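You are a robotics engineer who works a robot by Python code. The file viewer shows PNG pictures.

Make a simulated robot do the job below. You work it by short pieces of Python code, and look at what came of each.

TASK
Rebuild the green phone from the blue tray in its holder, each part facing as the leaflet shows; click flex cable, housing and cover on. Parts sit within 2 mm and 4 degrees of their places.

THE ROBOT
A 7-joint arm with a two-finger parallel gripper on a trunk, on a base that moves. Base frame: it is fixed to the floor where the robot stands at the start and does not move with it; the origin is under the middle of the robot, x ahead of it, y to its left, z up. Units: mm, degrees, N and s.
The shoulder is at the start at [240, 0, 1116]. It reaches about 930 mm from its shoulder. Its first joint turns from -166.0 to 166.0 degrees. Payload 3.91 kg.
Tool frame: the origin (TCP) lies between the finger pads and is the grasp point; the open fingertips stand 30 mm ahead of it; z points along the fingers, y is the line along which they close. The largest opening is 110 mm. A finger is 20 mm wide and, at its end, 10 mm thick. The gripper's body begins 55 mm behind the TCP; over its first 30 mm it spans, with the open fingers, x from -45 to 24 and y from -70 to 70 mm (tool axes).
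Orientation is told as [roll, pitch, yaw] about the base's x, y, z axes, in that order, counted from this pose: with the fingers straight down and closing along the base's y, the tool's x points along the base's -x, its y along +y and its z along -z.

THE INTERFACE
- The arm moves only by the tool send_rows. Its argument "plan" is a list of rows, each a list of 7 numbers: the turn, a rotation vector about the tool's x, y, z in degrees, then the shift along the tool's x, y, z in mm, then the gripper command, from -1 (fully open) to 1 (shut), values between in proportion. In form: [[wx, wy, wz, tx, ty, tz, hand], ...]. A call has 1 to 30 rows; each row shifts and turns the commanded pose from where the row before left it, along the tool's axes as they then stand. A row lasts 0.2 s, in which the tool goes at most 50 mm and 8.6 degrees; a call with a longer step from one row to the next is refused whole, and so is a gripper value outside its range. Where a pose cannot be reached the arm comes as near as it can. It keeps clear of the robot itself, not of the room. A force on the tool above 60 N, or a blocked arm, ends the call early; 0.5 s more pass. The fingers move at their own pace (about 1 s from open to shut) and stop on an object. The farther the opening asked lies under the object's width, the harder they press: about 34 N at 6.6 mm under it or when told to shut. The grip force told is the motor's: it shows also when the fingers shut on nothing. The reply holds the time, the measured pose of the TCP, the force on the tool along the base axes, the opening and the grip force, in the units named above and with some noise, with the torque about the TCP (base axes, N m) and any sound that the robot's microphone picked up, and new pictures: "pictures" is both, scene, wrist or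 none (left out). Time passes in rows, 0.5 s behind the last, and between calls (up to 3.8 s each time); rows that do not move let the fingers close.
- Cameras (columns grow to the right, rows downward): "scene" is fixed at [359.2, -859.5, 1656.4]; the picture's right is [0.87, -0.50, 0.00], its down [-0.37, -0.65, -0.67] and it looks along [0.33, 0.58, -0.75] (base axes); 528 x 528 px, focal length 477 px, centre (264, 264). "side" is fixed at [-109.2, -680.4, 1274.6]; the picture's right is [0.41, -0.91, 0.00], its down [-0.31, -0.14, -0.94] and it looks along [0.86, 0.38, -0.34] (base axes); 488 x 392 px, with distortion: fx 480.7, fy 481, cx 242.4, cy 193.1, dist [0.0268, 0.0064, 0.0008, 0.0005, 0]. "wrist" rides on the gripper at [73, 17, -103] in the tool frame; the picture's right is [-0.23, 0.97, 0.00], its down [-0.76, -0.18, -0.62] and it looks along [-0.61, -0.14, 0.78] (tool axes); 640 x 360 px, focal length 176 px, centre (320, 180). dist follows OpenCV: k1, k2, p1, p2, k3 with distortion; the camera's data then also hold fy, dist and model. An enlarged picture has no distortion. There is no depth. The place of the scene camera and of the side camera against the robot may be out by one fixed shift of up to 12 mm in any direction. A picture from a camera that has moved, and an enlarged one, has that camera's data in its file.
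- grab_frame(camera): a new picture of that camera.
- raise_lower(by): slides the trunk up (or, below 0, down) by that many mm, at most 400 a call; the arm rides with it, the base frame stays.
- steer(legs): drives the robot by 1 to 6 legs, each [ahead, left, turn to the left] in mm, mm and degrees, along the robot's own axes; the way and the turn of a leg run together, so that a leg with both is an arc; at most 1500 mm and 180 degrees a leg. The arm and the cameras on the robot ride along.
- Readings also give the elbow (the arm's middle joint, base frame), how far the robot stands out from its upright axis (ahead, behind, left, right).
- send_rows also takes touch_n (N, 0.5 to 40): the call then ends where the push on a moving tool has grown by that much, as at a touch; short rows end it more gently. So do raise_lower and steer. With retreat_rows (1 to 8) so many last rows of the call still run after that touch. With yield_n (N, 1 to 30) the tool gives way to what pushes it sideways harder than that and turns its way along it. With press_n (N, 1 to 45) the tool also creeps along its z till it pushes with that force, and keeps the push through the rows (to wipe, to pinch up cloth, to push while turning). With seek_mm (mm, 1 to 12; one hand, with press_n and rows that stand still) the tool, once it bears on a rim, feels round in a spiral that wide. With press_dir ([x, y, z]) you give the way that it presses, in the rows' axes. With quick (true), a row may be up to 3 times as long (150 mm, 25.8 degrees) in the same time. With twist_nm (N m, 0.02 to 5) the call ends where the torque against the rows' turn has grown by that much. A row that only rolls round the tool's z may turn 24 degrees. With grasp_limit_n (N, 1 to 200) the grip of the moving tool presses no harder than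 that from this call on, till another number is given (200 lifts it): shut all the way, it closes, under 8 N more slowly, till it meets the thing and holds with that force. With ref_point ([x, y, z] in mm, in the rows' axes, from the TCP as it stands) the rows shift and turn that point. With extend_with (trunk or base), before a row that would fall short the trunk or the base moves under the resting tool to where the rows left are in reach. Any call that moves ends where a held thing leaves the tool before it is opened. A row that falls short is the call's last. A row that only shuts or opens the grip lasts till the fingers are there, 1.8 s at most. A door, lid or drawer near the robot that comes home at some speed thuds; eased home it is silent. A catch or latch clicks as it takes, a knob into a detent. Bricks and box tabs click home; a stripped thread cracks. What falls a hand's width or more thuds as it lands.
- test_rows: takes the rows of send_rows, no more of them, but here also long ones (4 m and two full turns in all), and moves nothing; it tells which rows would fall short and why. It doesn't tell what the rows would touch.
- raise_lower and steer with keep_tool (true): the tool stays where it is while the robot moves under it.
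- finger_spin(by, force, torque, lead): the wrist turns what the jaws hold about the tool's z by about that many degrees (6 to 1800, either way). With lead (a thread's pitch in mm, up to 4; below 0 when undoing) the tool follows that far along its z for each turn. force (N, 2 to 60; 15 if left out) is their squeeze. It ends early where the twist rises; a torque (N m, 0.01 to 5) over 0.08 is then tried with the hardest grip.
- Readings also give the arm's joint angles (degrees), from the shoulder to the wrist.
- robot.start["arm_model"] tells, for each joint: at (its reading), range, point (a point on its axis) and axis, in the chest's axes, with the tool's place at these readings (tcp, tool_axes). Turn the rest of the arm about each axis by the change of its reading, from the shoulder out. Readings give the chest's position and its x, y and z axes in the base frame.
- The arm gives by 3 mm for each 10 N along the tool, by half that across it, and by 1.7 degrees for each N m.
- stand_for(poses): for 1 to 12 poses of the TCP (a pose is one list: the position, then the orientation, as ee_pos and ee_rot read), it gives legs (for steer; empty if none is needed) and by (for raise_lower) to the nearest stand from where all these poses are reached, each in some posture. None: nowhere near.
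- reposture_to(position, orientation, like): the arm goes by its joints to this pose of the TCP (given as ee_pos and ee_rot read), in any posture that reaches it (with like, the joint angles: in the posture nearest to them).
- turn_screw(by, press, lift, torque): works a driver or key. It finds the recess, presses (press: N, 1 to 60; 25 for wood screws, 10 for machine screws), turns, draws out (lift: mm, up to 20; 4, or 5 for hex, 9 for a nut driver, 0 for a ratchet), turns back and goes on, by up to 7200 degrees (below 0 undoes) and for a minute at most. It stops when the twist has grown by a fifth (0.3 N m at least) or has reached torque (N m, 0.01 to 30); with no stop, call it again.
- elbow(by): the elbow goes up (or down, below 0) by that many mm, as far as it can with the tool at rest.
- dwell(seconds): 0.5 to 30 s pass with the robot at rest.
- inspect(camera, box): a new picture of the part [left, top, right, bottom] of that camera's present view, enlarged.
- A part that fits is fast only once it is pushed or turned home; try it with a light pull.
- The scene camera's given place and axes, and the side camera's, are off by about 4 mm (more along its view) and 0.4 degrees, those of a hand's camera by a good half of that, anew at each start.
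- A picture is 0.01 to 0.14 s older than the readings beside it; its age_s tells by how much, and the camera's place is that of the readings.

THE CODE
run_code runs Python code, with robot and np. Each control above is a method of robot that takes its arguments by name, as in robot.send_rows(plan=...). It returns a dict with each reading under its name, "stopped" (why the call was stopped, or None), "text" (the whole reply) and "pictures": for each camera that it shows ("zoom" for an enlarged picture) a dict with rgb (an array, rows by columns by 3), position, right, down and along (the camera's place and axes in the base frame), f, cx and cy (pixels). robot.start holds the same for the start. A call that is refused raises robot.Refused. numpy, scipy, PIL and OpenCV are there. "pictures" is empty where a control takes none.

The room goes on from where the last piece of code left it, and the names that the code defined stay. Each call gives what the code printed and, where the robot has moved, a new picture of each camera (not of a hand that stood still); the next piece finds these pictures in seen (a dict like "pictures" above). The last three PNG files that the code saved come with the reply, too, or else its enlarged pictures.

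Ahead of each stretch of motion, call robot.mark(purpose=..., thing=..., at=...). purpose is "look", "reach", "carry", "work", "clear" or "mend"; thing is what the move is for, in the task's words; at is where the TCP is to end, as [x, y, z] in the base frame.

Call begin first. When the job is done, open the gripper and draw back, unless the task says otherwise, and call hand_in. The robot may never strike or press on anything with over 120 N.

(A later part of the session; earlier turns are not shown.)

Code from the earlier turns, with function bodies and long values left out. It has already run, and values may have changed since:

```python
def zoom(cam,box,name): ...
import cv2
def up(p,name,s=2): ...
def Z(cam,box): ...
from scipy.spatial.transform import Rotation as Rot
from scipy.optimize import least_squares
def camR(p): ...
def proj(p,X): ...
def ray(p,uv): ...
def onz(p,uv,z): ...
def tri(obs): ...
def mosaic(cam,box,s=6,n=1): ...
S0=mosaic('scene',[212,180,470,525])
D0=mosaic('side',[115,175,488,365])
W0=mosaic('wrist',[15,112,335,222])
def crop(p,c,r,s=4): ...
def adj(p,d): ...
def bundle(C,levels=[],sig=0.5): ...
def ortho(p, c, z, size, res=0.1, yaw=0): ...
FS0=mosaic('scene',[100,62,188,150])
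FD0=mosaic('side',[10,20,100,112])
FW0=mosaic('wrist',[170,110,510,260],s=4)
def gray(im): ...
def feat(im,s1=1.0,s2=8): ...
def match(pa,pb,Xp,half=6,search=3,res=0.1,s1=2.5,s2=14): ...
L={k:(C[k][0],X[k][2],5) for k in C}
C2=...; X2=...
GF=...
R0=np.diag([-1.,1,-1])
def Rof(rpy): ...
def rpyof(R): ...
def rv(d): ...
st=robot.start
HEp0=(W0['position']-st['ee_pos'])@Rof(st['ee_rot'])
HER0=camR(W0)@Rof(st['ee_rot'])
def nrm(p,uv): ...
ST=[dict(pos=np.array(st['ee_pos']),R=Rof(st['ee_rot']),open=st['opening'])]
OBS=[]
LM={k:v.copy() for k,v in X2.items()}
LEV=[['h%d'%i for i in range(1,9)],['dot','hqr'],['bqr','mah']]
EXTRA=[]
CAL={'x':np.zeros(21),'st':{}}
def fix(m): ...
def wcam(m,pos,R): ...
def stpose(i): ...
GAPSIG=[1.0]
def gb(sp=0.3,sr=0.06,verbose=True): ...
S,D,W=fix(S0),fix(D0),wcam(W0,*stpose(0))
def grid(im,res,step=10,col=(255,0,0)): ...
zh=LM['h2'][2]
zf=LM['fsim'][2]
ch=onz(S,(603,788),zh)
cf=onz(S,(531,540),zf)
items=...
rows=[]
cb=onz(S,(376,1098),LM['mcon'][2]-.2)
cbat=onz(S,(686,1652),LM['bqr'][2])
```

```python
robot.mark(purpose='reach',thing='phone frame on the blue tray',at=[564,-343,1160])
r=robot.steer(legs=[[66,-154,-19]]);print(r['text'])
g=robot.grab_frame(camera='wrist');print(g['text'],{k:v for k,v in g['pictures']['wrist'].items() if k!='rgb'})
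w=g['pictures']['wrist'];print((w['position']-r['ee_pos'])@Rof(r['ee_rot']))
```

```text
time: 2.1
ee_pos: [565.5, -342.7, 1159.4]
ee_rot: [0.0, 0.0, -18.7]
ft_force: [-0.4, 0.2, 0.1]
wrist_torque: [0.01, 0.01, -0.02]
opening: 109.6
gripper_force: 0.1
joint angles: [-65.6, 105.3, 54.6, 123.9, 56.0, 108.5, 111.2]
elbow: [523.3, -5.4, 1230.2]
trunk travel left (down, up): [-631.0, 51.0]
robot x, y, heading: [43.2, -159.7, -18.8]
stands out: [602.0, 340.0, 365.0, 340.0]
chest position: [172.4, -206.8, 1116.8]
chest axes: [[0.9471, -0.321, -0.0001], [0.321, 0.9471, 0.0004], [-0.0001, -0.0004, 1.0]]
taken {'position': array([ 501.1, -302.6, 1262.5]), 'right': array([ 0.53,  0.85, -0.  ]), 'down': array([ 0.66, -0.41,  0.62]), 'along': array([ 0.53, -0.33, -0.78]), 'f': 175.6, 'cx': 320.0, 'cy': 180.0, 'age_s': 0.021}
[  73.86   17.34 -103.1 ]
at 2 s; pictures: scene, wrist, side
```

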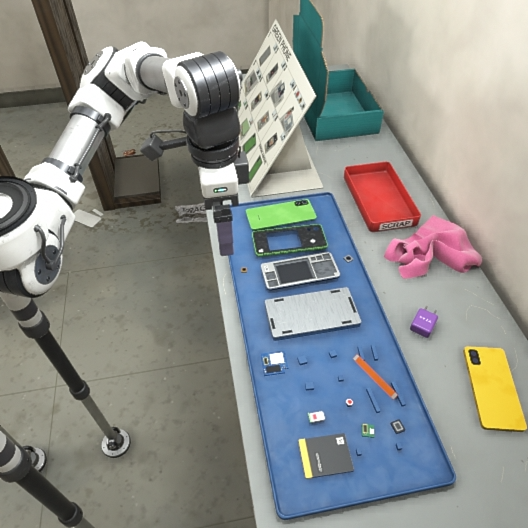

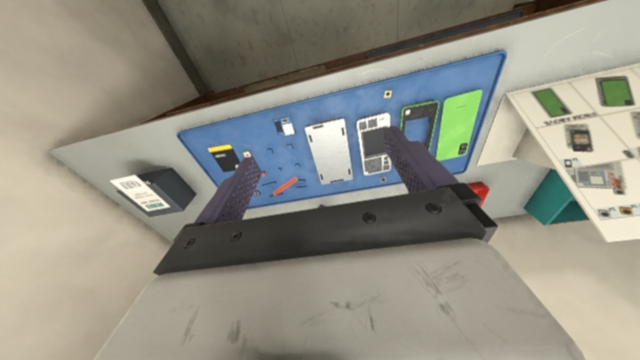

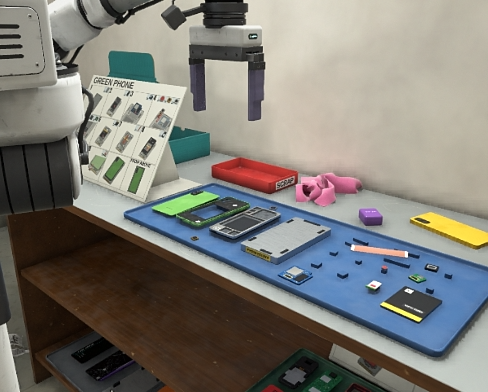

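```python
last=r
for i in range(3):
    g=robot.grab_frame(camera='wrist');print([k for k in g if k not in('pictures','text')],g['pictures']['wrist']['position'],np.round(g['pictures']['wrist']['along'],4).tolist())
W1=mosaic('wrist',[185,70,500,215]); print(W1['position'],W1['posspread'])
tp=np.array(r['ee_pos']);tR=Rof(r['ee_rot'])
def base_px(cam,P):
    m=fix(S0 if cam=='scene' else D0);n=(proj(m,P)-[m['cx'],m['cy']])/m['f']
    if cam=='scene':return n*477.2+264
    r2=(n**2).sum(-1,keepdims=True);return n*(1+.0268*r2)*480.8+[242.4,193.1]
def look(cam,pts,pad=4,n=1):
    uv=base_px(cam,np.atleast_2d(np.array(pts,float)));return fix(mosaic(cam,np.r_[uv.min(0)-pad,uv.max(0)+pad],n=n))
pts=[tp+tR@LM[k] for k in LM if k[0]=='T']
FS1=look('scene',pts);FD1=look('side',pts)
def mk(p,P,s=1,col=(255,0,0),r=3):
    im=cv2.resize(p['rgb'],None,fx=s,fy=s,interpolation=cv2.INTER_CUBIC)
    for u in proj(p,np.array(P)):cv2.circle(im,tuple(int(round((v*s-.5)*16)) for v in u),r*16,col,1,cv2.LINE_AA,4)
    return im
def hs(ims):
    h=max(i.shape[0] for i in ims);return np.hstack([np.pad(i,((0,h-i.shape[0]),(0,4),(0,0))) for i in ims])
def vs(ims):
    w=max(i.shape[1] for i in ims);return np.vstack([np.pad(i,((0,4),(0,w-i.shape[1]),(0,0))) for i in ims])
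up(hs([mk(FS1,pts,1.5),mk(FD1,pts,1.5)]),'a.png',1)
up(mk(wcam(W1,tp,tR),[LM[k] for k in LM if k[0]!='T']),'b.png',1)
up(Z('wrist',[95,155,205,225]),'c.png',1)
```

```text
['stopped', 'taken'] [ 501.1 -302.6 1262.5] [0.5297, -0.3305, -0.7811]
['stopped', 'taken'] [ 501.1 -302.6 1262.5] [0.5297, -0.3305, -0.7811]
['stopped', 'taken'] [ 501.1 -302.6 1262.5] [0.5297, -0.3305, -0.7811]
[ 501.1 -302.6 1262.5] [0. 0. 0.]
at 2 s; pictures: a.png, b.png, c.png
```

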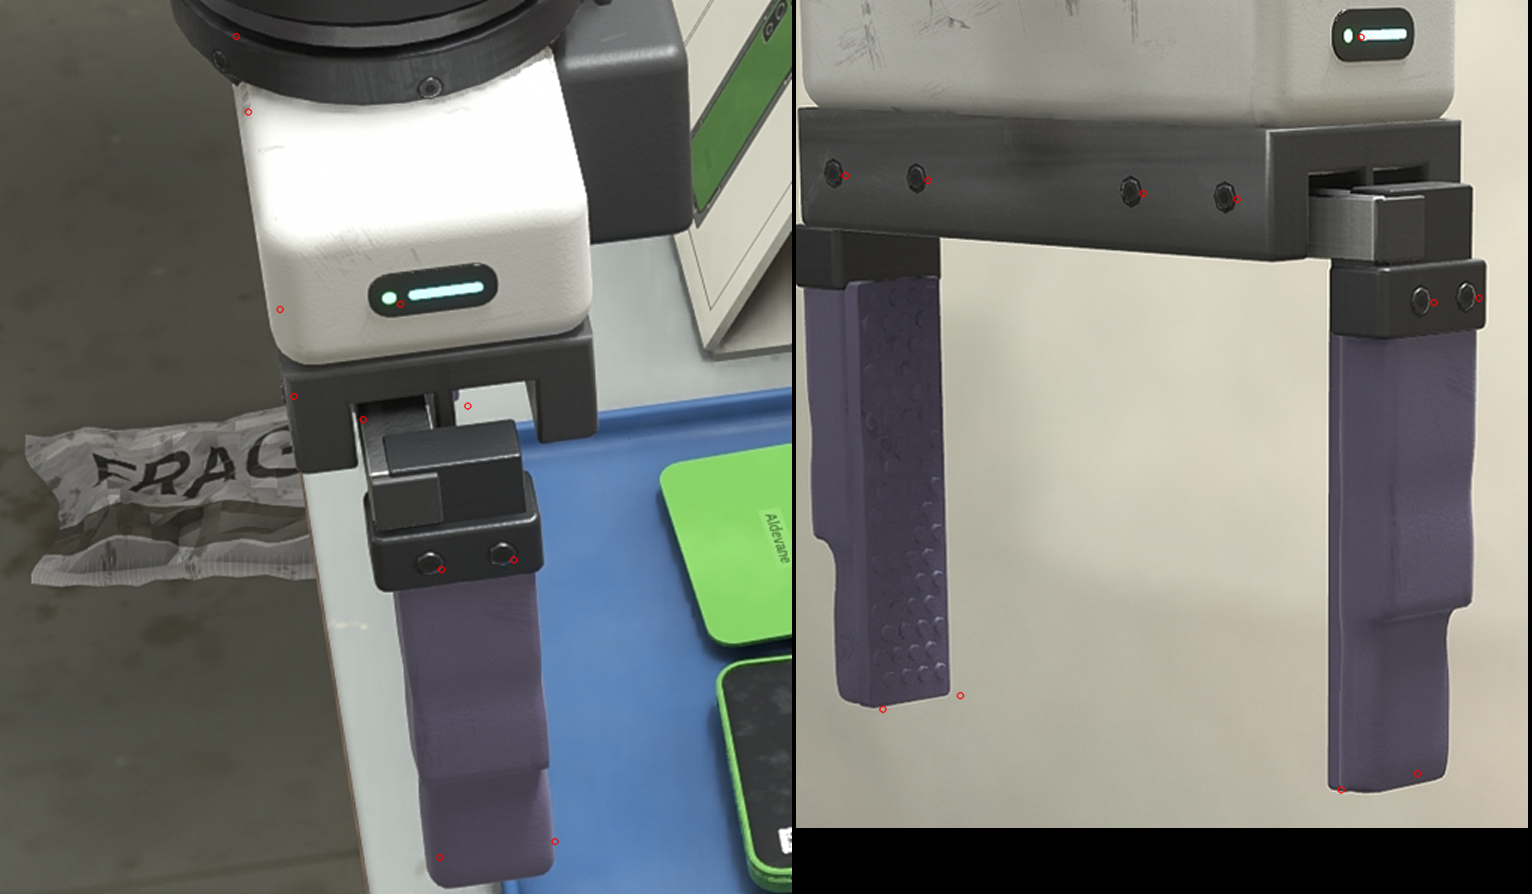

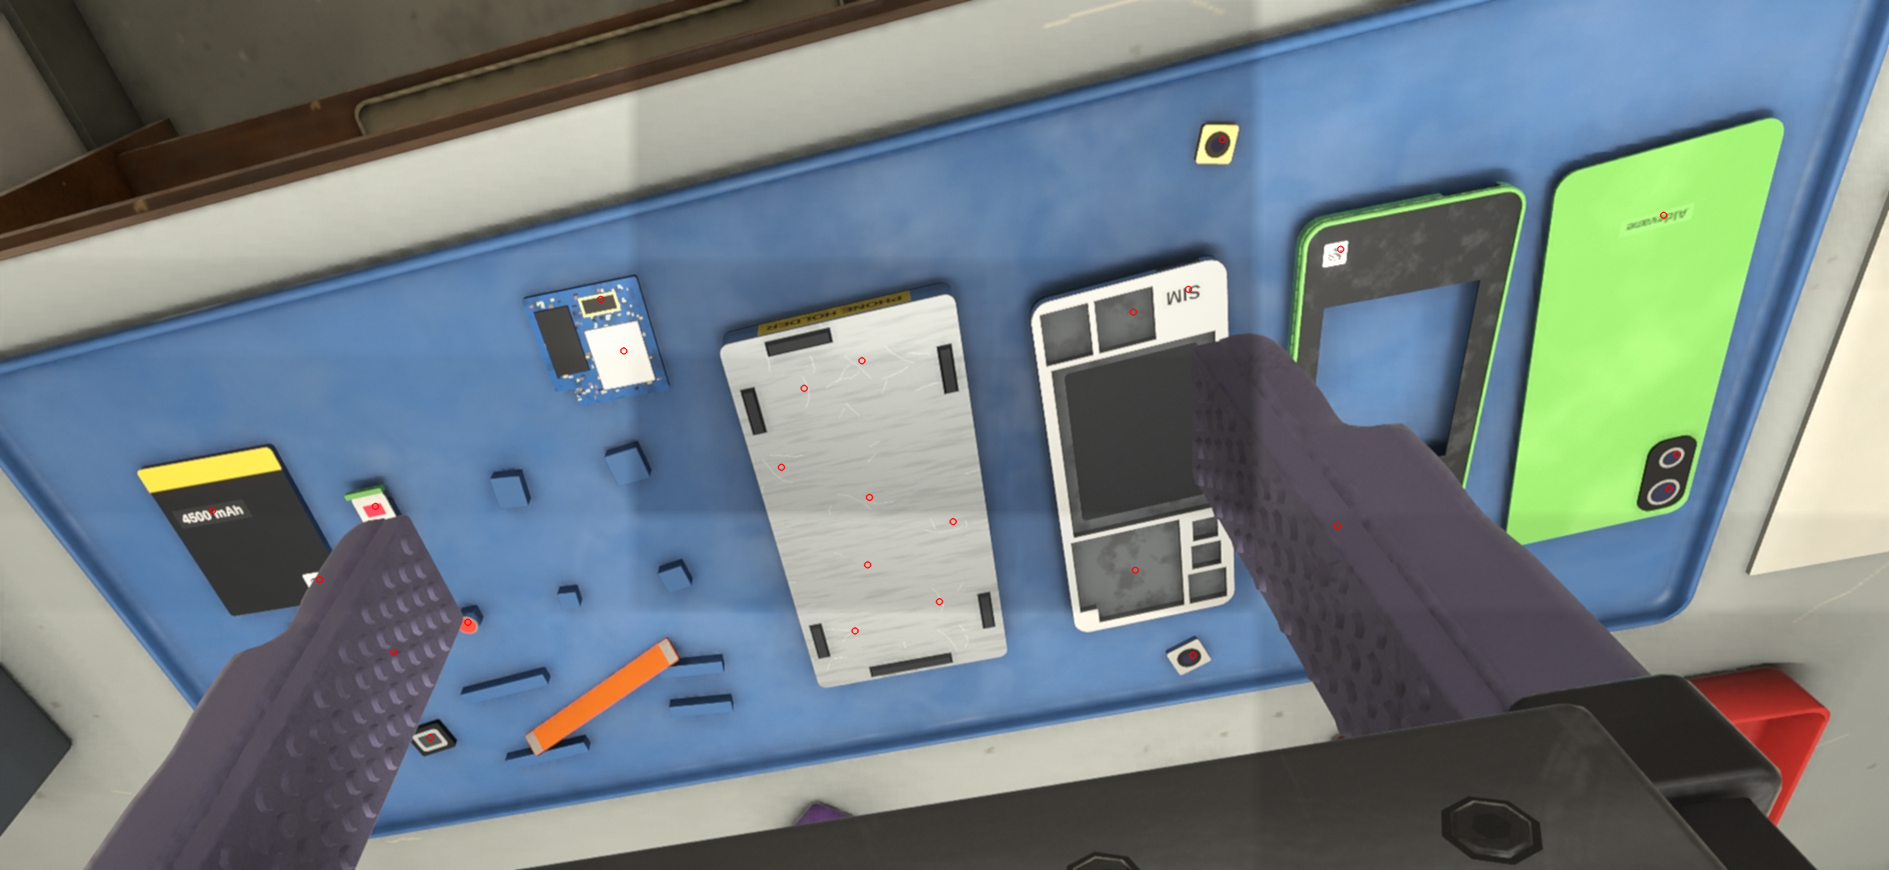

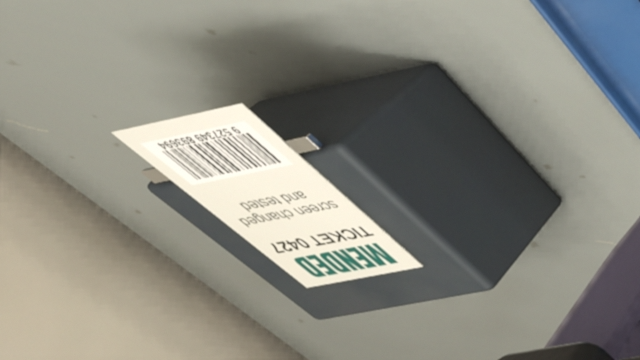

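```python
def patch(p,o,e1,e2,size,res=0.1):
    # picture right = e1, down = e2
    w,h=int(round(size[0]/res)),int(round(size[1]/res));e1=np.asarray(e1,float);e2=np.asarray(e2,float)
    o=np.asarray(o,float)-e1*(w/2-.5)*res-e2*(h/2-.5)*res
    K=np.array([[p['f'],0,p['cx']-.5],[0,p['f'],p['cy']-.5],[0,0,1]])
    Hm=K@camR(p)@np.stack([e1*res,e2*res,o-p['position']],1)
    return cv2.warpPerspective(p['rgb'],Hm,(w,h),flags=cv2.INTER_CUBIC|cv2.WARP_INVERSE_MAP)
def ncc(A,B,res):
    r=cv2.matchTemplate(B,A,cv2.TM_CCOEFF_NORMED);_,mx,_,(x,y)=cv2.minMaxLoc(r)
    if not(0<x<r.shape[1]-1 and 0<y<r.shape[0]-1): return None,0
    dx=x+.5*(r[y,x-1]-r[y,x+1])/(r[y,x-1]-2*r[y,x]+r[y,x+1]-1e-9)-(r.shape[1]-1)/2
    dy=y+.5*(r[y-1,x]-r[y+1,x])/(r[y-1,x]-2*r[y,x]+r[y+1,x]-1e-9)-(r.shape[0]-1)/2
    return np.array([dx,dy])*res,mx
def match2(pa,fa,pb,fb,half,search,res=.1,s1=2.5,s2=14):
    m=int(round(3/res))
    A=feat(patch(pa,*fa,(2*half[0]+6,2*half[1]+6),res),s1,s2)[m:-m,m:-m]
    B=feat(patch(pb,*fb,(2*(half[0]+search)+6,2*(half[1]+search)+6),res),s1,s2)[m:-m,m:-m]
    d,mx=ncc(A,B,res)
    if d is None:return None,0,None
    return proj(pb,fb[0]+d[0]*np.asarray(fb[1])+d[1]*np.asarray(fb[2])),mx,d
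HEp0=np.array([73.,17,-103])
def campose(w):
    R=camR(w).T@HER0;return w['position']-R@HEp0,R
p_,R_=campose(W0);ST[0].update(ee=ST[0]['pos'],pos=p_,R=R_);CAL['x'][12:15]=[0.5,2.6,0];CAL['st']={}
GONE=set()
def inside(p,P,m=15):
    u=proj(p,P);h,w=p['rgb'].shape[:2];return m<u[0]<w-m and m<u[1]<h-m and (P-p['position'])@p['along']>0
TREF={'Tled':((-1,0,0),(0,0,1),(4,4)),'Tr1':((0,-1,0),(0,0,1),(4.5,4.5)),'Tr2':((0,-1,0),(0,0,1),(4.5,4.5)),'Tr3':((0,-1,0),(0,0,1),(4.5,4.5)),'Tr4':((0,-1,0),(0,0,1),(4.5,4.5))}
def toolobs(m,tp,tR,search=3):
    out=[];p0,Q0=stpose(0);ref=fix(FS0 if m['cam']=='scene' else FD0)
    for k,(e1,e2,h) in TREF.items():
        P=tp+tR@LM[k];n=tR@np.cross(e2,e1);v=m['position']-P
        if not inside(m,P) or n@v/np.linalg.norm(v)<.3:continue
        rf=ref if k=='Tled' else fix(FD0)
        u,mx,d=match2(rf,(p0+Q0@LM[k],Q0@e1,Q0@e2),m,(P,tR@e1,tR@e2),h,search)
        if mx>.6:out.append((k,nrm(m,u),mx,d))
    return out
def mapobs(w,search=2,thr=.7):
    out=[];S=fix(S0)
    for k,(uv,z,h) in L.items():
        if k in GONE or k in('silv','red','gold','shield','fpock2') or not inside(w,LM[k]):continue
        P=onz(S,uv,LM[k][2]);u,mx,d=match(S,w,P,h,search)
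        if mx>thr:out.append((k,nrm(w,u),mx,d))
    return out
def addst(r,Wm,others=(),search=3):
    p,R=campose(Wm);i=len(ST);ST.append(dict(pos=p,R=R,ee=np.array(r['ee_pos']),rot=r['ee_rot'],open=r['opening']))
    o=mapobs(wcam(Wm,p,R),search)
    for k,u,mx,d in o:OBS.append(('W',i,k,u,max(.3/Wm['f'],.08/np.linalg.norm(LM[k]-Wm['position']))))
    txt=[k for k,*_ in o]
    for m in others:
        for k,u,mx,d in toolobs(m,p,R,search):OBS.append(('S' if m['cam']=='scene' else 'D',i,k,u,.7/m['f']));txt.append(m['cam'][:2]+k)
    print(i,txt);return i
addst(r,W1,(FS1,FD1),4)
gb(sp=.5)
print([(s['ee']-s['pos']) for s in ST])
```

```text
1 ['simred', 'spk', 'mcon', 'l1', 'l2', 'hqr', 'fsim', 'fpock', 'logo', 'mah', 'h1', 'h2', 'h3', 'h4', 'h5', 'h6', 'h7', 'h8', 'scTled', 'siTled', 'siTr1', 'siTr2', 'siTr3', 'siTr4']
cost 63.21717238292969 123 rms [0.54, 0.78, 0.64]
[[ 1.62  1.8  -0.58 -0.01  0.37  0.44]
 [-1.87  0.13 -0.47 -0.1   0.04 -0.02]
 [ 1.27  2.67 -0.55  0.08 -0.15 -0.15]] [-0.88  9.39 -4.46]
sd HE [0.28 0.12 0.49 0.05 0.06 0.07] sd h2 [0.65 0.7  1.03] [ 708.35 -399.69  869.26] tip [ 9.69 56.15 29.99]
stations [[-0.43 -0.04  1.36 -0.09  0.02  0.02]
 [ 0.44 -0.01 -1.23  0.04 -0.06 -0.07]]
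outl []
[array([-0.6,  1. ,  2. ]), array([ 0.69, -0.45, -0.16])]
at 2 s; pictures: none, as the robot has not moved
```

```python
ST[0]['rot']=st['ee_rot']
for s in ST: s['cp']=s['pos'];s['pos']=s['ee'];s['R']=Rof(s['rot'])
CAL['st']={}
def addst(r,Wm,others=(),search=3):
    p,R=np.array(r['ee_pos']),Rof(r['ee_rot']);i=len(ST);ST.append(dict(pos=p,R=R,ee=p,cp=campose(Wm)[0],rot=r['ee_rot'],open=r['opening']))
    o=mapobs(wcam(Wm,p,R),search)
    for k,u,mx,d in o:OBS.append(('W',i,k,u,max(.3/Wm['f'],.08/np.linalg.norm(LM[k]-Wm['position']))))
    txt=[k for k,*_ in o]
    for m in others:
        for k,u,mx,d in toolobs(m,p,R,search):OBS.append(('S' if m['cam']=='scene' else 'D',i,k,u,.7/m['f']));txt.append(m['cam'][:2]+k)
    print(i,txt);return i
gb(sp=.3)
S,D=fix(S0),fix(D0)
from scipy.spatial.transform import Slerp
from scipy.ndimage import gaussian_filter1d
CMD={'p':np.array(last['ee_pos']),'R':Rof(last['ee_rot']),'g':-1.0}
def gof(mm): return float(np.clip(1-mm/55.,-1,1))
def torows(poses,gs,p=None,R=None):
    p=CMD['p'] if p is None else p;R=CMD['R'] if R is None else R;rows=[]
    for (q,Q),g in zip(poses,gs):
        rows.append([*np.degrees(Rot.from_matrix(R.T@Q).as_rotvec()),*(R.T@(q-p)),g]);p,R=q,Q
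    return [[round(float(v),4) for v in r] for r in rows]
def plan(way,rpy=None,v=40,w=7.5,blend=12,rot=(0,1),rpy0=None,nmin=1):
    # way: list of points; smooth corners and speed; orientation goes in rpy (unwrapped) over the share rot of the way
    P=np.array([CMD['p']]+[np.array(q,float) for q in way]);seg=np.linalg.norm(np.diff(P,axis=0),axis=1)+1e-6;s=np.r_[0,np.cumsum(seg)];Ln=s[-1]
    N=400;t=np.linspace(0,Ln,N);Q=np.stack([np.interp(t,s,P[:,i]) for i in range(3)],1)
    if len(P)>2 and blend>0:
        E=np.r_[2*Q[0]-Q[:0:-1],Q,2*Q[-1]-Q[-2::-1]];Q=gaussian_filter1d(E,blend/(Ln/N),axis=0,truncate=2.5)[N-1:2*N-1]
    a=rpyof(CMD['R']) if rpy0 is None else np.array(rpy0,float)
    if rpy0 is None: a[2]=(a[2]+100)%360-100
    b=a if rpy is None else np.array(rpy,float)
    for n in range(nmin,200):
        x=np.arange(1,n+1)/n;k=.25
        u=np.where(x<k,x*x/(2*k),np.where(x>1-k,1-k-(1-x)**2/(2*k),x-k/2))/(1-k)
        pts=np.stack([np.interp(u*Ln,t,Q[:,i]) for i in range(3)],1)
        f=np.clip((u-rot[0])/(rot[1]-rot[0]),0,1)
        poses=[(q,Rof(a+(b-a)*ff)) for q,ff in zip(pts,f)]
        rr=np.array(torows(poses,[0]*n))
        if np.linalg.norm(rr[:,3:6],axis=1).max()<=v and np.linalg.norm(rr[:,:3],axis=1).max()<=w:return poses
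LOG=[]
def brief(r):
    print('t',r['time'],'pos',r['ee_pos'],'rot',r['ee_rot'],'err',np.array(r['ee_pos'])-CMD['p'],'F',r['ft_force'],'T',r['wrist_torque'],'open',r['opening'],'gf',r['gripper_force'],'stop',r['stopped'],{k:v for k,v in r.items() if k not in robot.start and k!='text'})
def send(poses,g=None,gspan=(0,1),hold=0,quiet=False,**kw):
    global last
    poses=list(poses)+[poses[-1]]*hold;n=len(poses)-hold
    g0=CMD['g'];g=g0 if g is None else g
    gs=[g0+(g-g0)*float(np.clip(((i+1)/n-gspan[0])/(gspan[1]-gspan[0]),0,1)) for i in range(len(poses))] if np.isscalar(g) else g
    for i in range(0,len(poses),30):
        r=robot.send_rows(plan=torows(poses[i:i+30],gs[i:i+30]),**kw);last=r
        j=min(i+30,len(poses))-1
        CMD.update(p=poses[j][0].copy(),R=poses[j][1],g=gs[j])
        LOG.append((CMD['p'].copy(),rpyof(CMD['R']),{k:v for k,v in r.items() if k!='pictures'}))
        if r['stopped']:
            brief(r);CMD.update(p=np.array(r['ee_pos']),R=Rof(r['ee_rot']));return r
    if not quiet:brief(r)
    return r
zf=LM['fsim'][2];cf=onz(S,(531,540),zf);print(cf)
ps=plan([[cf[0]-40,cf[1],1010],[cf[0],cf[1]+1,zf+30+45]],[0,0,-16.7],blend=25)
print(len(ps),robot.test_rows(plan=torows(ps,[-1]*len(ps)))['text'])
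```

```text
cost 56.86239861795293 123 rms [0.53, 0.76, 0.64]
[[ 2.38  1.34  0.33  0.03  0.35  0.5 ]
 [-3.02  0.17 -1.06 -0.05  0.02  0.04]
 [ 1.64  2.71 -1.06  0.08 -0.17 -0.21]] [-1.94  6.84 -2.97]
sd HE [0.26 0.11 0.45 0.05 0.06 0.06] sd h2 [0.48 0.51 0.65] [ 709.28 -399.96  868.92] tip [ 9.73 56.38 30.01]
stations [[ 0.01 -0.05  0.34 -0.05  0.03  0.02]
 [-0.    0.04 -0.33 -0.01 -0.04 -0.03]]
outl []
[ 756.97 -295.17  868.9 ]
10 every row is in reach
at 2 s; pictures: scene, wrist, side
```

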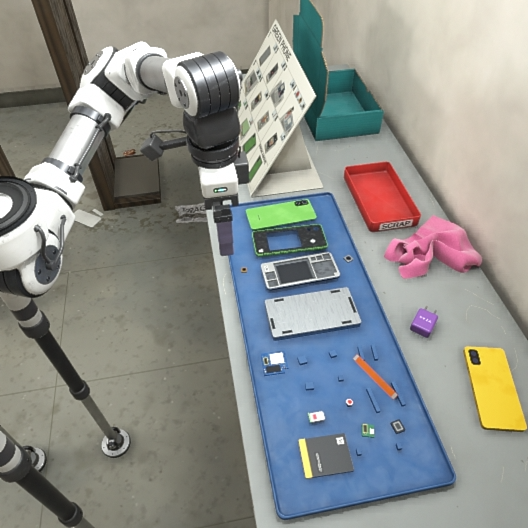

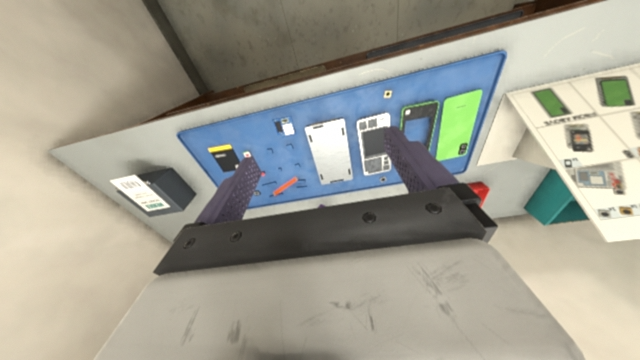

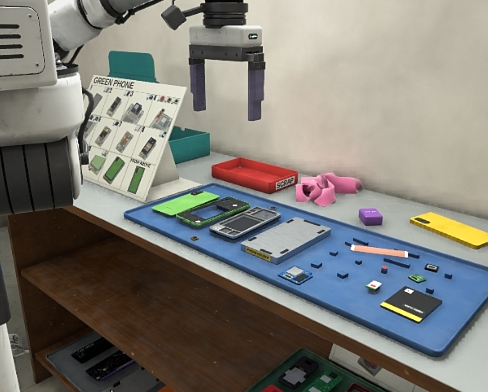

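```python
robot.mark(purpose='reach',thing='phone frame',at=[757,-294,894])
r=send(ps,gof(80))
def pose(r=None):
    r=r or last;return np.array(r['ee_pos']),Rof(r['ee_rot'])
def station(box=[110,20,530,222],s=4,search=2):
    tp,tR=pose();Wm=mosaic('wrist',box,s=s)
    pts=[tp+tR@LM[k] for k in TREF]+[tp+tR@[0,y,35] for y in(-45,45)]
    a=look('scene',pts);b=look('side',pts)
    i=addst(last,Wm,(a,b),search);return i,Wm,a,b
i,W2,a,b=station()
gb()
up(mk(wcam(W2,*stpose(i)),[LM[k] for k in LM if k[0]!='T']),'a.png',1)
```

```text
t 4.6 pos [755.5, -292.2, 944.2] rot [0.0, 0.2, -16.9] err [-1.47  1.97  0.3 ] F [0.7, -0.7, 0.0] T [-0.01, 0.02, -0.02] open 80.2 gf 0.0 stop None {"joints allow a turn about the tool's z of": [30.0, -320.0]}
2 ['l1', 'l2', 'fsim', 'fpock', 'h1', 'h2', 'h3', 'h5', 'h7', 'h8', 'scTled', 'siTled', 'siTr1', 'siTr2', 'siTr3', 'siTr4']
cost 76.46601196189073 139 rms [0.52, 0.83, 0.71]
[[ 2.29  1.31 -0.28  0.07  0.4   0.48]
 [-2.78  0.33 -0.61 -0.01  0.07  0.02]
 [ 1.24  2.68 -0.77  0.09 -0.1  -0.16]] [-1.54  7.59 -3.74]
sd HE [0.24 0.09 0.43 0.04 0.05 0.05] sd h2 [0.44 0.36 0.54] [ 708.47 -399.37  868.73] tip [ 9.71 56.22 30.  ]
stations [[-0.17 -0.12  0.18 -0.01  0.02  0.04]
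 [-0.38  0.37 -0.63  0.04 -0.06  0.01]
 [ 0.84 -0.23  0.3  -0.08  0.04 -0.06]]
outl [(('W', 1, 'mah'), [-4.1, 0.6])]
at 5 s; pictures: scene, wrist, side, a.png
```

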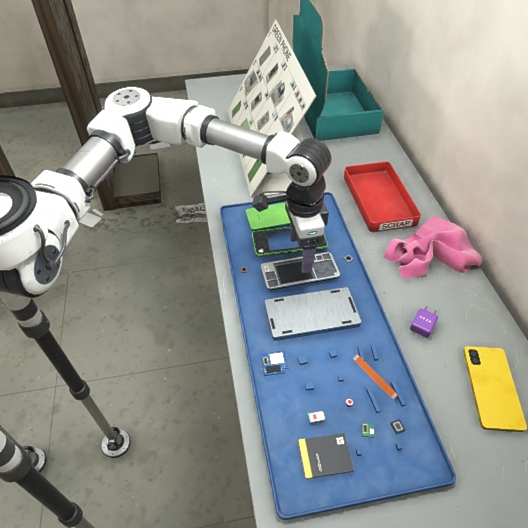

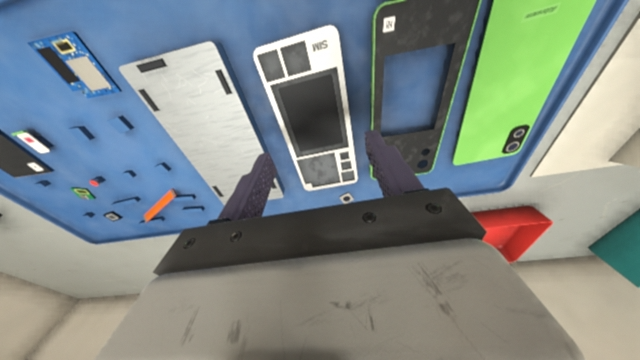

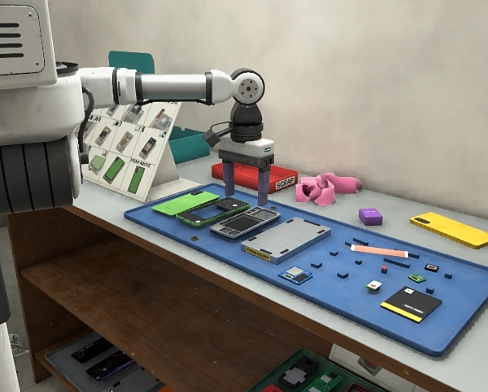

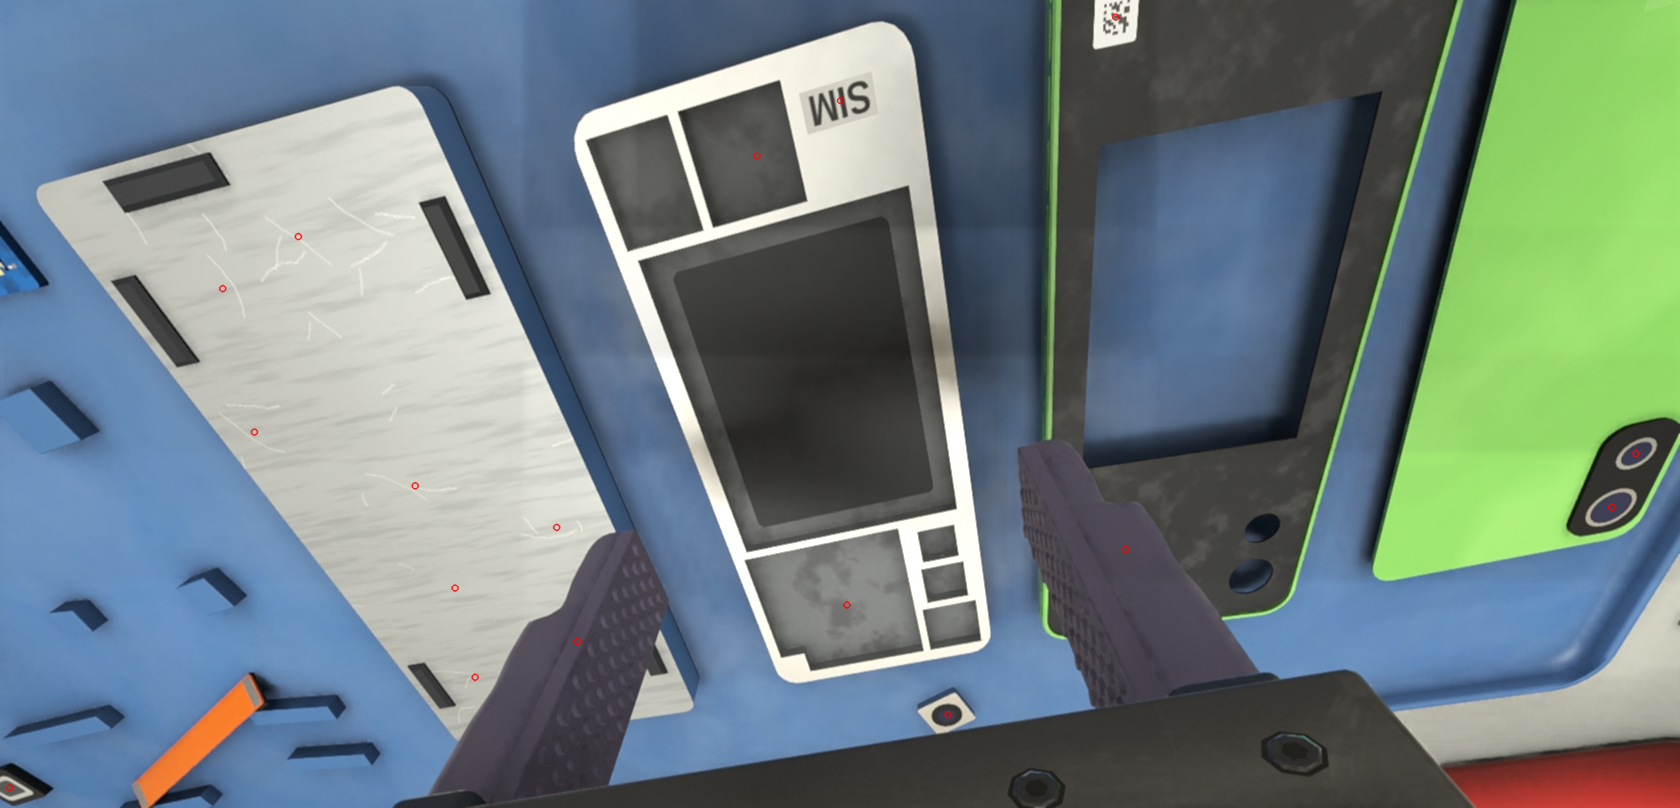

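```python
from scipy.ndimage import map_coordinates
def lin(p):
    if '_lin' not in p or p['_lin'].shape!=p['rgb'].shape: p['_lin']=p['rgb'].astype(np.float32)
    return p['_lin']
def edgepts(p,A,B,srch,pol=0,wv=None,step=8,minc=2.0):
    # srch in px. pol: +1 -> brighter (in channel mix wv) on the left of A->B as seen in the picture
    a,b=proj(p,A),proj(p,B);Ln=np.linalg.norm(b-a)
    if Ln<3 or Ln>6000 or (A-p['position'])@p['along']<5 or (B-p['position'])@p['along']<5:return np.zeros((0,2)),np.zeros(0)
    t=(b-a)/Ln;nv=np.array([t[1],-t[0]]);n=max(1,int(Ln/step));k=max(3,min(int(Ln/n),12))
    s=(np.arange(n*k)+.5)/(n*k)*Ln;o=np.arange(-srch-2,srch+2.01,.25)
    U=a+s[:,None,None]*t+o[None,:,None]*nv-.5
    im=lin(p);h,w=im.shape[:2]
    V=cv2.remap(im,U[...,0].astype(np.float32),U[...,1].astype(np.float32),cv2.INTER_CUBIC).reshape(n,k,len(o),3).mean(1)
    ok=((U[...,0]>2)&(U[...,0]<w-3)&(U[...,1]>2)&(U[...,1]<h-3)).all(1)
    if 'mask' in p: ok&=~(cv2.remap(p['mask'],U[...,0].astype(np.float32),U[...,1].astype(np.float32),cv2.INTER_NEAREST)>0).any(1)
    ok=ok.reshape(n,k).all(1)
    G=gaussian_filter1d(V,3,axis=1,order=1,mode='nearest')*4
    if pol: G=pol*(G@(np.ones(3)/3 if wv is None else np.array(wv,float)))
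    else: G=np.linalg.norm(G,axis=2)/1.732
    pts=[];cs=[]
    for i in np.where(ok)[0]:
        g=G[i];j=8+np.argmax(g[8:-8])
        if g[j]<minc or g[j]<g[j-1] or g[j]<g[j+1]:continue
        d=o[j]+.25*.5*(g[j-1]-g[j+1])/(g[j-1]-2*g[j]+g[j+1]-1e-9)
        pts.append(a+t*Ln*(i+.5)/n+nv*d);cs.append(g[j])
    return np.array(pts).reshape(-1,2),np.array(cs)
def efit(model,x0,views,srch=(1.2,.6,.4),prior=None,sig=.3,minpx=1.5,full=False):
    # model(x)-> list over views of list of (A,B,pol,wv) in world; srch in mm
    x=np.array(x0,float);x00=x.copy()
    for sm in srch:
        M=model(x);meas=[]
        for vi,(p,E) in enumerate(zip(views,M)):
            ii=[];pp=[]
            for ei,e in enumerate(E):
                px=p['f']/(((e[0]+e[1])/2-p['position'])@p['along'])
                if px<=0:continue
                q,c=edgepts(p,e[0],e[1],min(40,max(minpx,sm*px)),*e[2:]);ii+=[ei]*len(q);pp.append(q)
            meas.append((np.array(ii,int),np.concatenate(pp) if pp else np.zeros((0,2))))
        def res(x,split=False):
            M=model(x);r=[]
            for p,E,(ii,q) in zip(views,M,meas):
                if not len(ii):r.append(np.zeros(0));continue
                a=proj(p,np.array([e[0] for e in E]));b=proj(p,np.array([e[1] for e in E]));t=b-a;t/=np.linalg.norm(t,axis=1,keepdims=True)
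                r.append(((q-a[ii])*np.c_[t[ii,1],-t[ii,0]]).sum(1)/sig)
            if split:return r
            if prior is not None:r.append((x-x00)/np.array(prior))
            return np.concatenate(r)
        s=least_squares(res,x,loss='soft_l1' if sm==srch[0] else 'cauchy',f_scale=1.5,x_scale='jac',max_nfev=40);x=s.x
    rr=res(x,True);sd=np.sqrt(np.diag(np.linalg.pinv(s.jac.T@s.jac)))
    info=dict(n=[len(v) for v in rr],med=[round(float(np.median(np.abs(v))*sig),2) if len(v) else None for v in rr],sd=sd,meas=meas,rr=rr)
    return x,info
def rect(u0,u1,v0,v1,z=0,c=.6,pol=0,wv=None,sides='BRTL'):
    # counter-clockwise from above; pol +1: inside brighter
    E={'B':((u0,v1-c,z),(u0,v0+c,z)),'R':((u0+c,v0,z),(u1-c,v0,z)),'T':((u1,v0+c,z),(u1,v1-c,z)),'L':((u1-c,v1,z),(u0+c,v1,z))}
    return [(np.array(E[k][0],float),np.array(E[k][1],float),pol,wv) for k in sides]
def Rz(x): return Rot.from_euler('xyz',x,degrees=True).as_matrix()
def place(E,P):
    R=Rz(P[3:6]);return [(R@e[0]+P[:3],R@e[1]+P[:3],*e[2:]) for e in E]
def draw(p,E,s=1,col=(255,0,0),im=None,info=None):
    im=cv2.resize(p['rgb'],None,fx=s,fy=s,interpolation=cv2.INTER_CUBIC) if im is None else im
    for e in E:
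        if min((e[0]-p['position'])@p['along'],(e[1]-p['position'])@p['along'])<5:continue
        a,b=[tuple(int(round((v*s-.5)*16)) for v in proj(p,q)) for q in e[:2]];cv2.line(im,a,b,col,1,cv2.LINE_AA,4)
    return im
gb(sp=.6,sr=.08,verbose=False);S,D=fix(S0),fix(D0)
W2h=wcam(mosaic('wrist',[112,18,365,205]),*stpose(2))
PK0={'silv':(59.5,76.3,16.1,32.8),'gold':(44.4,57.2,18,30.7),'red':(31.4,42.2,19,29.8),'main':(29.2,76.3,-33,13.8),'bat':(-52.8,26.8,-31.3,31.3),'grn':(-76.3,-55.2,-12.4,9.5),'spk':(-76.3,-55.2,-33,-14.6)}
def frameE(out,pk):
    E=rect(-out[0],out[0],-out[1],out[1],c=7,pol=1)
    for k,v in pk.items():
        e=rect(*v,pol=-1)
        if k=='main': e[1][1][0]-=8.5;e[2][0][1]+=8.5
        E+=e
    return E
def mF(x): return [place(frameE(x[3:5],dict(zip(PK0,x[5:].reshape(-1,4)))),np.r_[x[0],x[1],LM['fsim'][2],0,0,x[2]])]
cf=onz(S,(531,540),LM['fsim'][2])+Rz([0,0,-17])@[-.7,.9,0]
for vw in(S,W2h):
    x,inf=efit(mF,np.r_[cf[:2],-16.65,80.5,36.15,np.ravel(list(PK0.values()))],[vw],srch=(.9,.5,.4))
    print(x[:5],inf['n'],inf['med']);A=x[5:].reshape(-1,4);print(np.c_[A,A[:,1]-A[:,0],A[:,3]-A[:,2]])
xF=x
up(draw(W2h,mF(x)[0]),'a.png',1)
```

```text
[ 755.73 -293.64  -16.52   80.78   36.16] [346] [0.03]
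[[ 59.77  76.57  16.13  32.89  16.8   16.76]
 [ 44.74  57.5   18.14  30.88  12.77  12.74]
 [ 31.71  42.48  19.15  29.88  10.76  10.73]
 [ 29.15  76.53 -32.89  13.89  47.38  46.78]
 [-52.98  26.95 -31.39  31.41  79.93  62.8 ]
 [-76.5  -55.2  -12.35   9.39  21.31  21.74]
 [-76.53 -55.23 -32.87 -14.61  21.31  18.26]]
[ 755.81 -293.66  -16.62   80.8    36.17] [817] [0.03]
[[ 59.73  76.52  16.15  32.95  16.79  16.8 ]
 [ 44.68  57.44  18.15  30.95  12.76  12.79]
 [ 31.63  42.39  19.15  29.94  10.76  10.78]
 [ 29.13  76.53 -32.97  13.93  47.4   46.9 ]
 [-53.07  26.88 -31.43  31.47  79.95  62.91]
 [-76.61 -55.26 -12.39   9.44  21.35  21.83]
 [-76.61 -55.26 -32.92 -14.6   21.35  18.31]]
at 5 s; pictures: a.png
```

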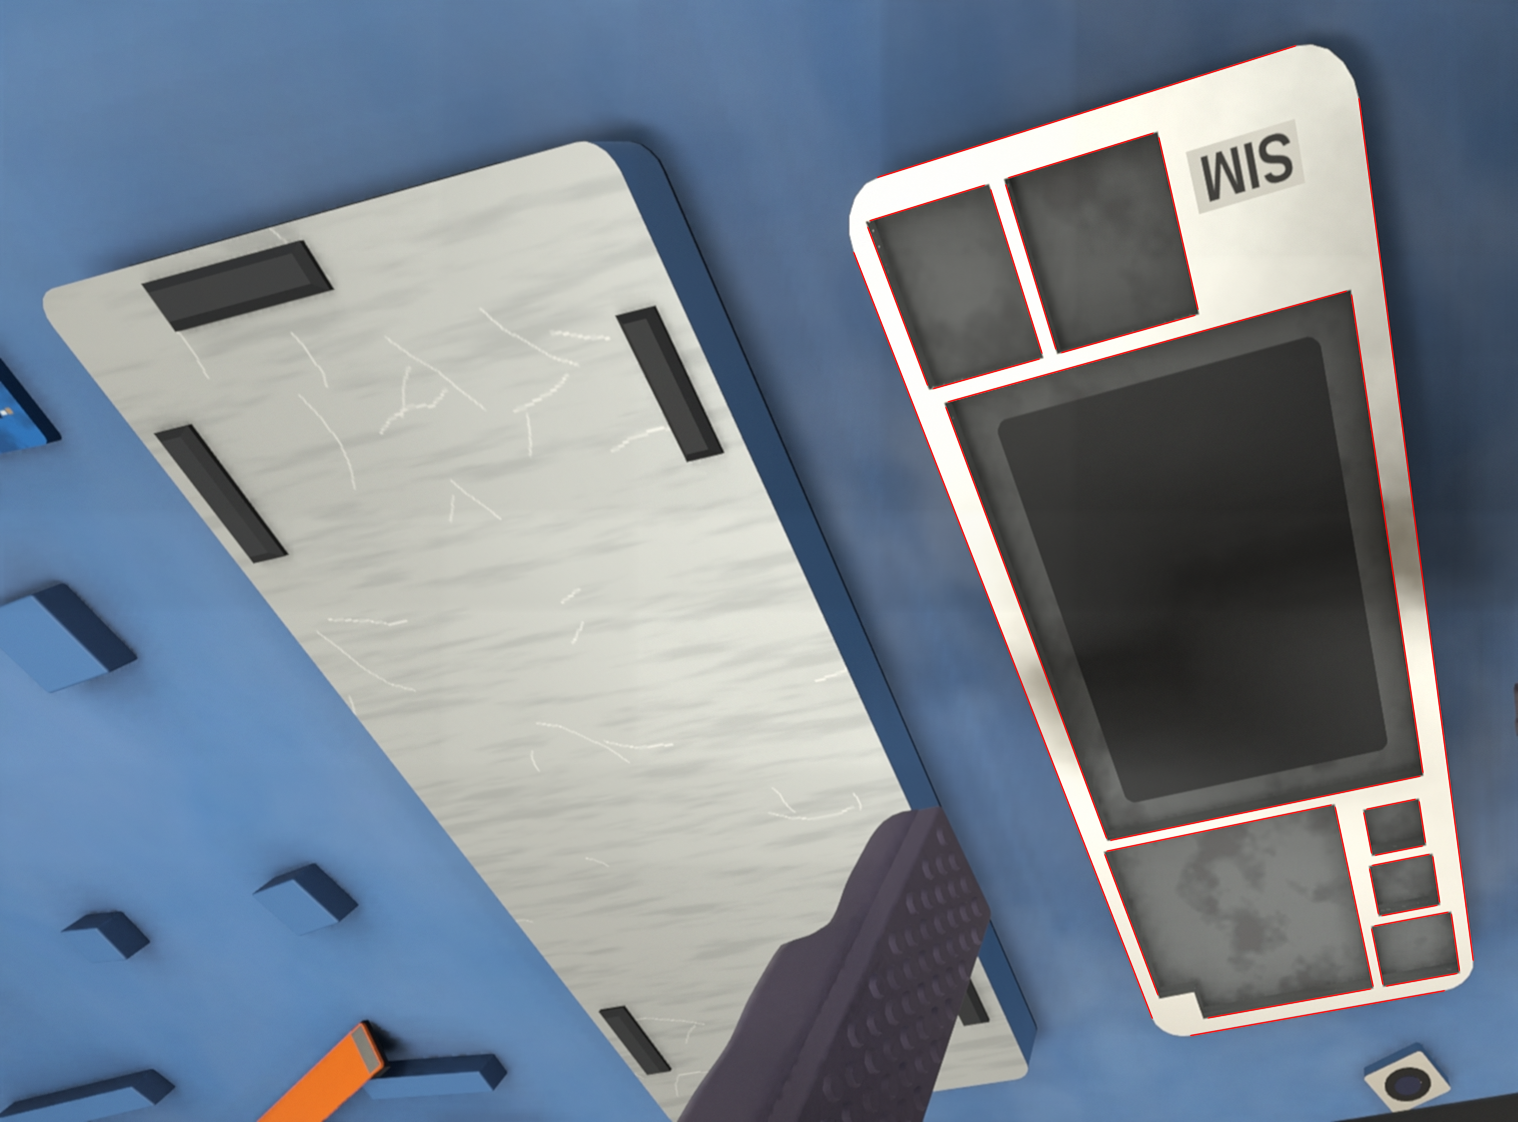

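```python
PK=dict(zip(PK0,xF[5:].reshape(-1,4)));FOUT=xF[3:5].copy();FE=frameE(FOUT,PK)
zh=LM['h2'][2];zf=LM['fsim'][2]
def mH(x): return [place(rect(-x[3],x[3],-x[4],x[4],c=5,pol=1),np.r_[x[0],x[1],zh,0,0,x[2]])]
ch=onz(S,(603,788),zh)+Rz([0,0,-19])@[-.5,.5,0]
for vw in(S,D,W2h):
    xH,inf=efit(mH,np.r_[ch[:2],-18.65,89,46],[vw]);print(xH,inf['n'],inf['med'])
PH=np.r_[xH[:2],zh,0,0,xH[2]];PF=np.r_[xF[:2],zf,0,0,xF[2]]
STOPS=[(81,87,-20,20),(50,70,36.7,42.7),(50,70,-42.7,-36.7),(-70,-50,36.7,42.7),(-70,-50,-42.7,-36.7),(-87,-81,-27,-1.5)]
def mS(x): return [place(sum([rect(*v,pol=-1,c=1.5) for v in x.reshape(-1,4)],[]),PH)]
for vw in(S,W2h):
    xs,inf=efit(mS,np.ravel(STOPS),[vw],prior=[3]*24);print(xs.reshape(-1,4))
def wall(p,P,a,b,zc,h=24,res=.05):
    R=Rz(P[3:]);A=P[:3]+R@[a[0],a[1],zc];B=P[:3]+R@[b[0],b[1],zc];Ln=np.linalg.norm(B-A)
    return grid(patch(p,(A+B)/2,(B-A)/Ln,[0,0,-1],(Ln,h),res),res,2)
print(zh,zf)
up(vs([hs([wall(D,PF,(-80.8,36),(-80.8,4),0,20),wall(D,PF,(-30,-36.17),(0,-36.17),0,20)]),hs([wall(D,PH,(-xH[3],0),(-xH[3],-32),-6,24),wall(D,PH,(-87.2,0),(-87.2,-30),0,24)])]),'a.png',1)
```

```text
[ 718.11 -399.28  -18.55   89.25   46.16] [172] [0.03]
[ 717.9  -399.32  -18.71   89.18   46.05] [127] [0.09]
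[ 718.11 -399.32  -18.67   89.29   46.18] [301] [0.07]
[[ 81.07  87.32 -19.66  20.93]
 [ 50.05  70.31  36.73  43.33]
 [ 50.17  70.4  -42.15 -35.64]
 [-70.13 -50.05  36.44  43.04]
 [-70.02 -49.96 -42.43 -35.91]
 [-86.98 -80.97 -28.07  -1.48]]
[[ 80.76  87.   -20.    20.  ]
 [ 50.    70.78  35.97  42.4 ]
 [ 50.22  70.87 -43.45 -36.67]
 [-70.22 -50.12  35.93  42.37]
 [-70.14 -50.02 -43.43 -36.58]
 [-87.18 -81.1  -27.    -2.1 ]]
868.8400440455331 868.8202231207958
at 5 s; pictures: a.png
```

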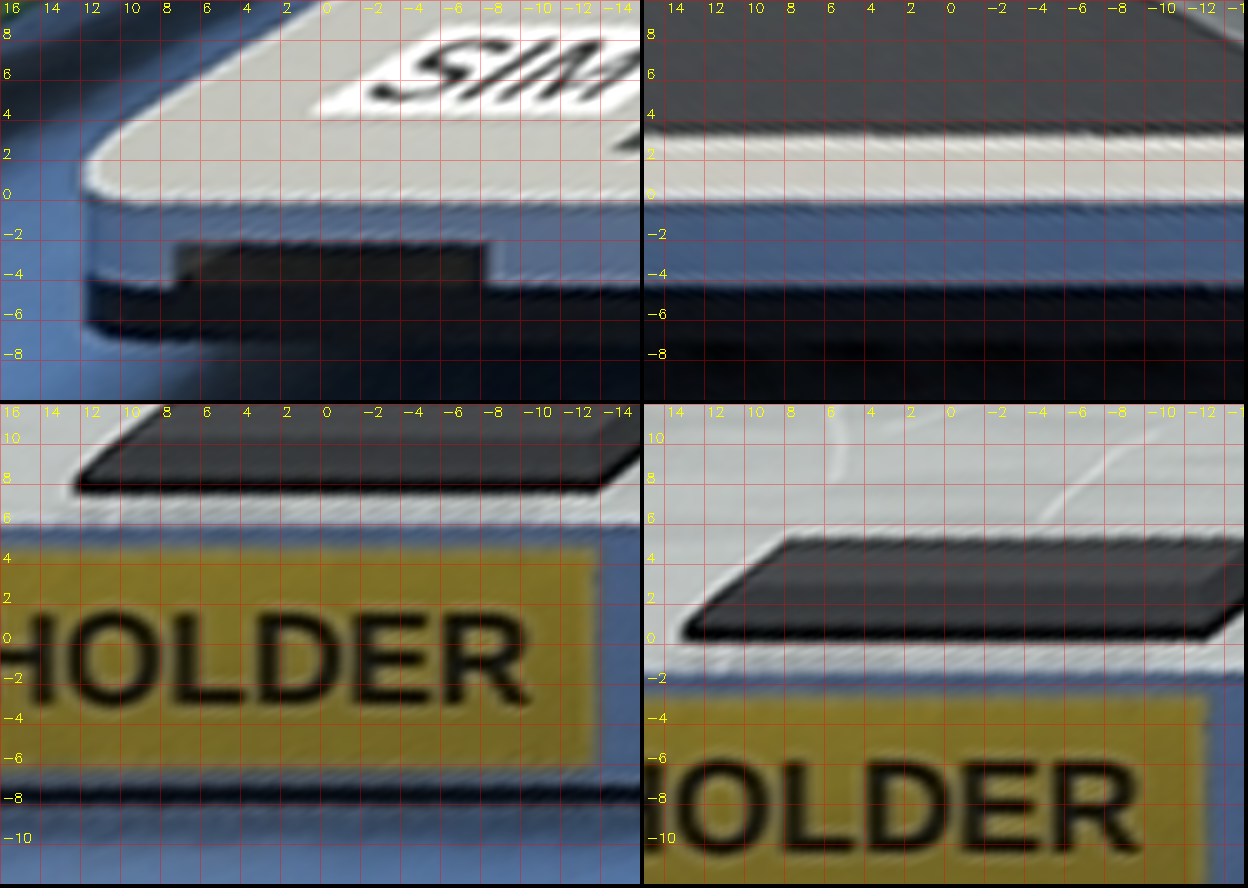

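```python
HOUT=xH[3:5].copy();HE=rect(-HOUT[0],HOUT[0],-HOUT[1],HOUT[1],c=5,pol=1);ZM=zh-14
import itertools
def boxpts(x,y,z):return np.array(list(itertools.product(x,y,z)),float)
def addmask(p,P):
    if 'mask' not in p:p['mask']=np.zeros(p['rgb'].shape[:2],np.uint8)
    cv2.fillConvexPoly(p['mask'],cv2.convexHull(proj(p,P).clip(-20000,20000).astype(np.int32)),1)
def handmask(p,tp,tR,op,m=.5):
    p['mask']=np.zeros(p['rgb'].shape[:2],np.uint8)
    for s in(-1,1):
        addmask(p,tp+boxpts((-10-m,10+m),(s*(op/2-m),s*(op/2+12+m)),(0,30+m))@tR.T)
        addmask(p,tp+boxpts((-11-m,11+m),(s*(op/2-m),s*(op/2+18+m)),(-55,4))@tR.T)
    addmask(p,tp+boxpts((-46,25),(-60,60),(-110,-54))@tR.T)
def truth(p,R,say=True):
    if say:print('true',p,rpyof(R),'vs cmd',p-CMD['p'],rpyof(R)-rpyof(CMD['R']),'vs ee',p-last['ee_pos'],rpyof(R)-last['ee_rot'])
    CMD.update(p=p.copy(),R=R.copy())
truth(*stpose(2))
r=send(plan([[PF[0],PF[1],zf+25]],[0,0,PF[5]],v=15))
def wshot(box=[160,0,470,200],s=4):
    tp,tR=pose();w=wcam(mosaic('wrist',box,s=s),tp,tR);handmask(w,tp,tR,last['opening']);w['tp'],w['tR']=tp,tR;return w
def locate(w,E,srch=(2.5,1,.5,.4),say=True):
    tp,tR=w['tp'],w['tR']
    def m(x):
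        Q=rv(x[3:]).T;return [[(Q@(e[0]-tp-x[:3])+tp,Q@(e[1]-tp-x[:3])+tp,*e[2:]) for e in E]]
    x,inf=efit(m,np.zeros(6),[w],srch=srch,prior=[1,1,1,.1,.1,.1])
    p,R=tp+x[:3],rv(x[3:])@tR;q=wcam(w,p,R);q['tp'],q['tR']=p,R
    if say:print('loc',inf['n'],inf['med'],'sd',inf['sd'])
    return q
W3=locate(wshot([100,0,470,200]),place(FE,PF)+place(HE,PH));truth(W3['tp'],W3['tR'])
up(draw(W3,place(FE,PF)+place(HE,PH)),'a.png',1)
```

```text
true [ 756.38 -292.4   944.64] [ -0.09   0.22 -16.98] vs cmd [-0.59  1.77  0.73] [-0.09  0.22 -0.28] vs ee [ 0.88 -0.2   0.44] [-0.09  0.02 -0.08]
t 6.0 pos [756.6, -295.0, 893.7] rot [-0.1, -0.3, -16.5] err [ 0.79 -1.34 -0.12] F [-0.3, -0.3, 0.3] T [0.0, -0.01, 0.04] open 80.2 gf 0.1 stop None {"joints allow a turn about the tool's z of": [30.0, -320.0]}
loc [729] [0.05] sd [0.01 0.   0.01 0.01 0.01 0.  ]
true [ 756.63 -294.55  893.72] [ -0.14  -0.28 -16.48] vs cmd [ 0.81 -0.89 -0.1 ] [-0.14 -0.28  0.14] vs ee [0.03 0.45 0.02] [-0.04  0.02  0.02]
at 6 s; pictures: scene, wrist, side, a.png
```

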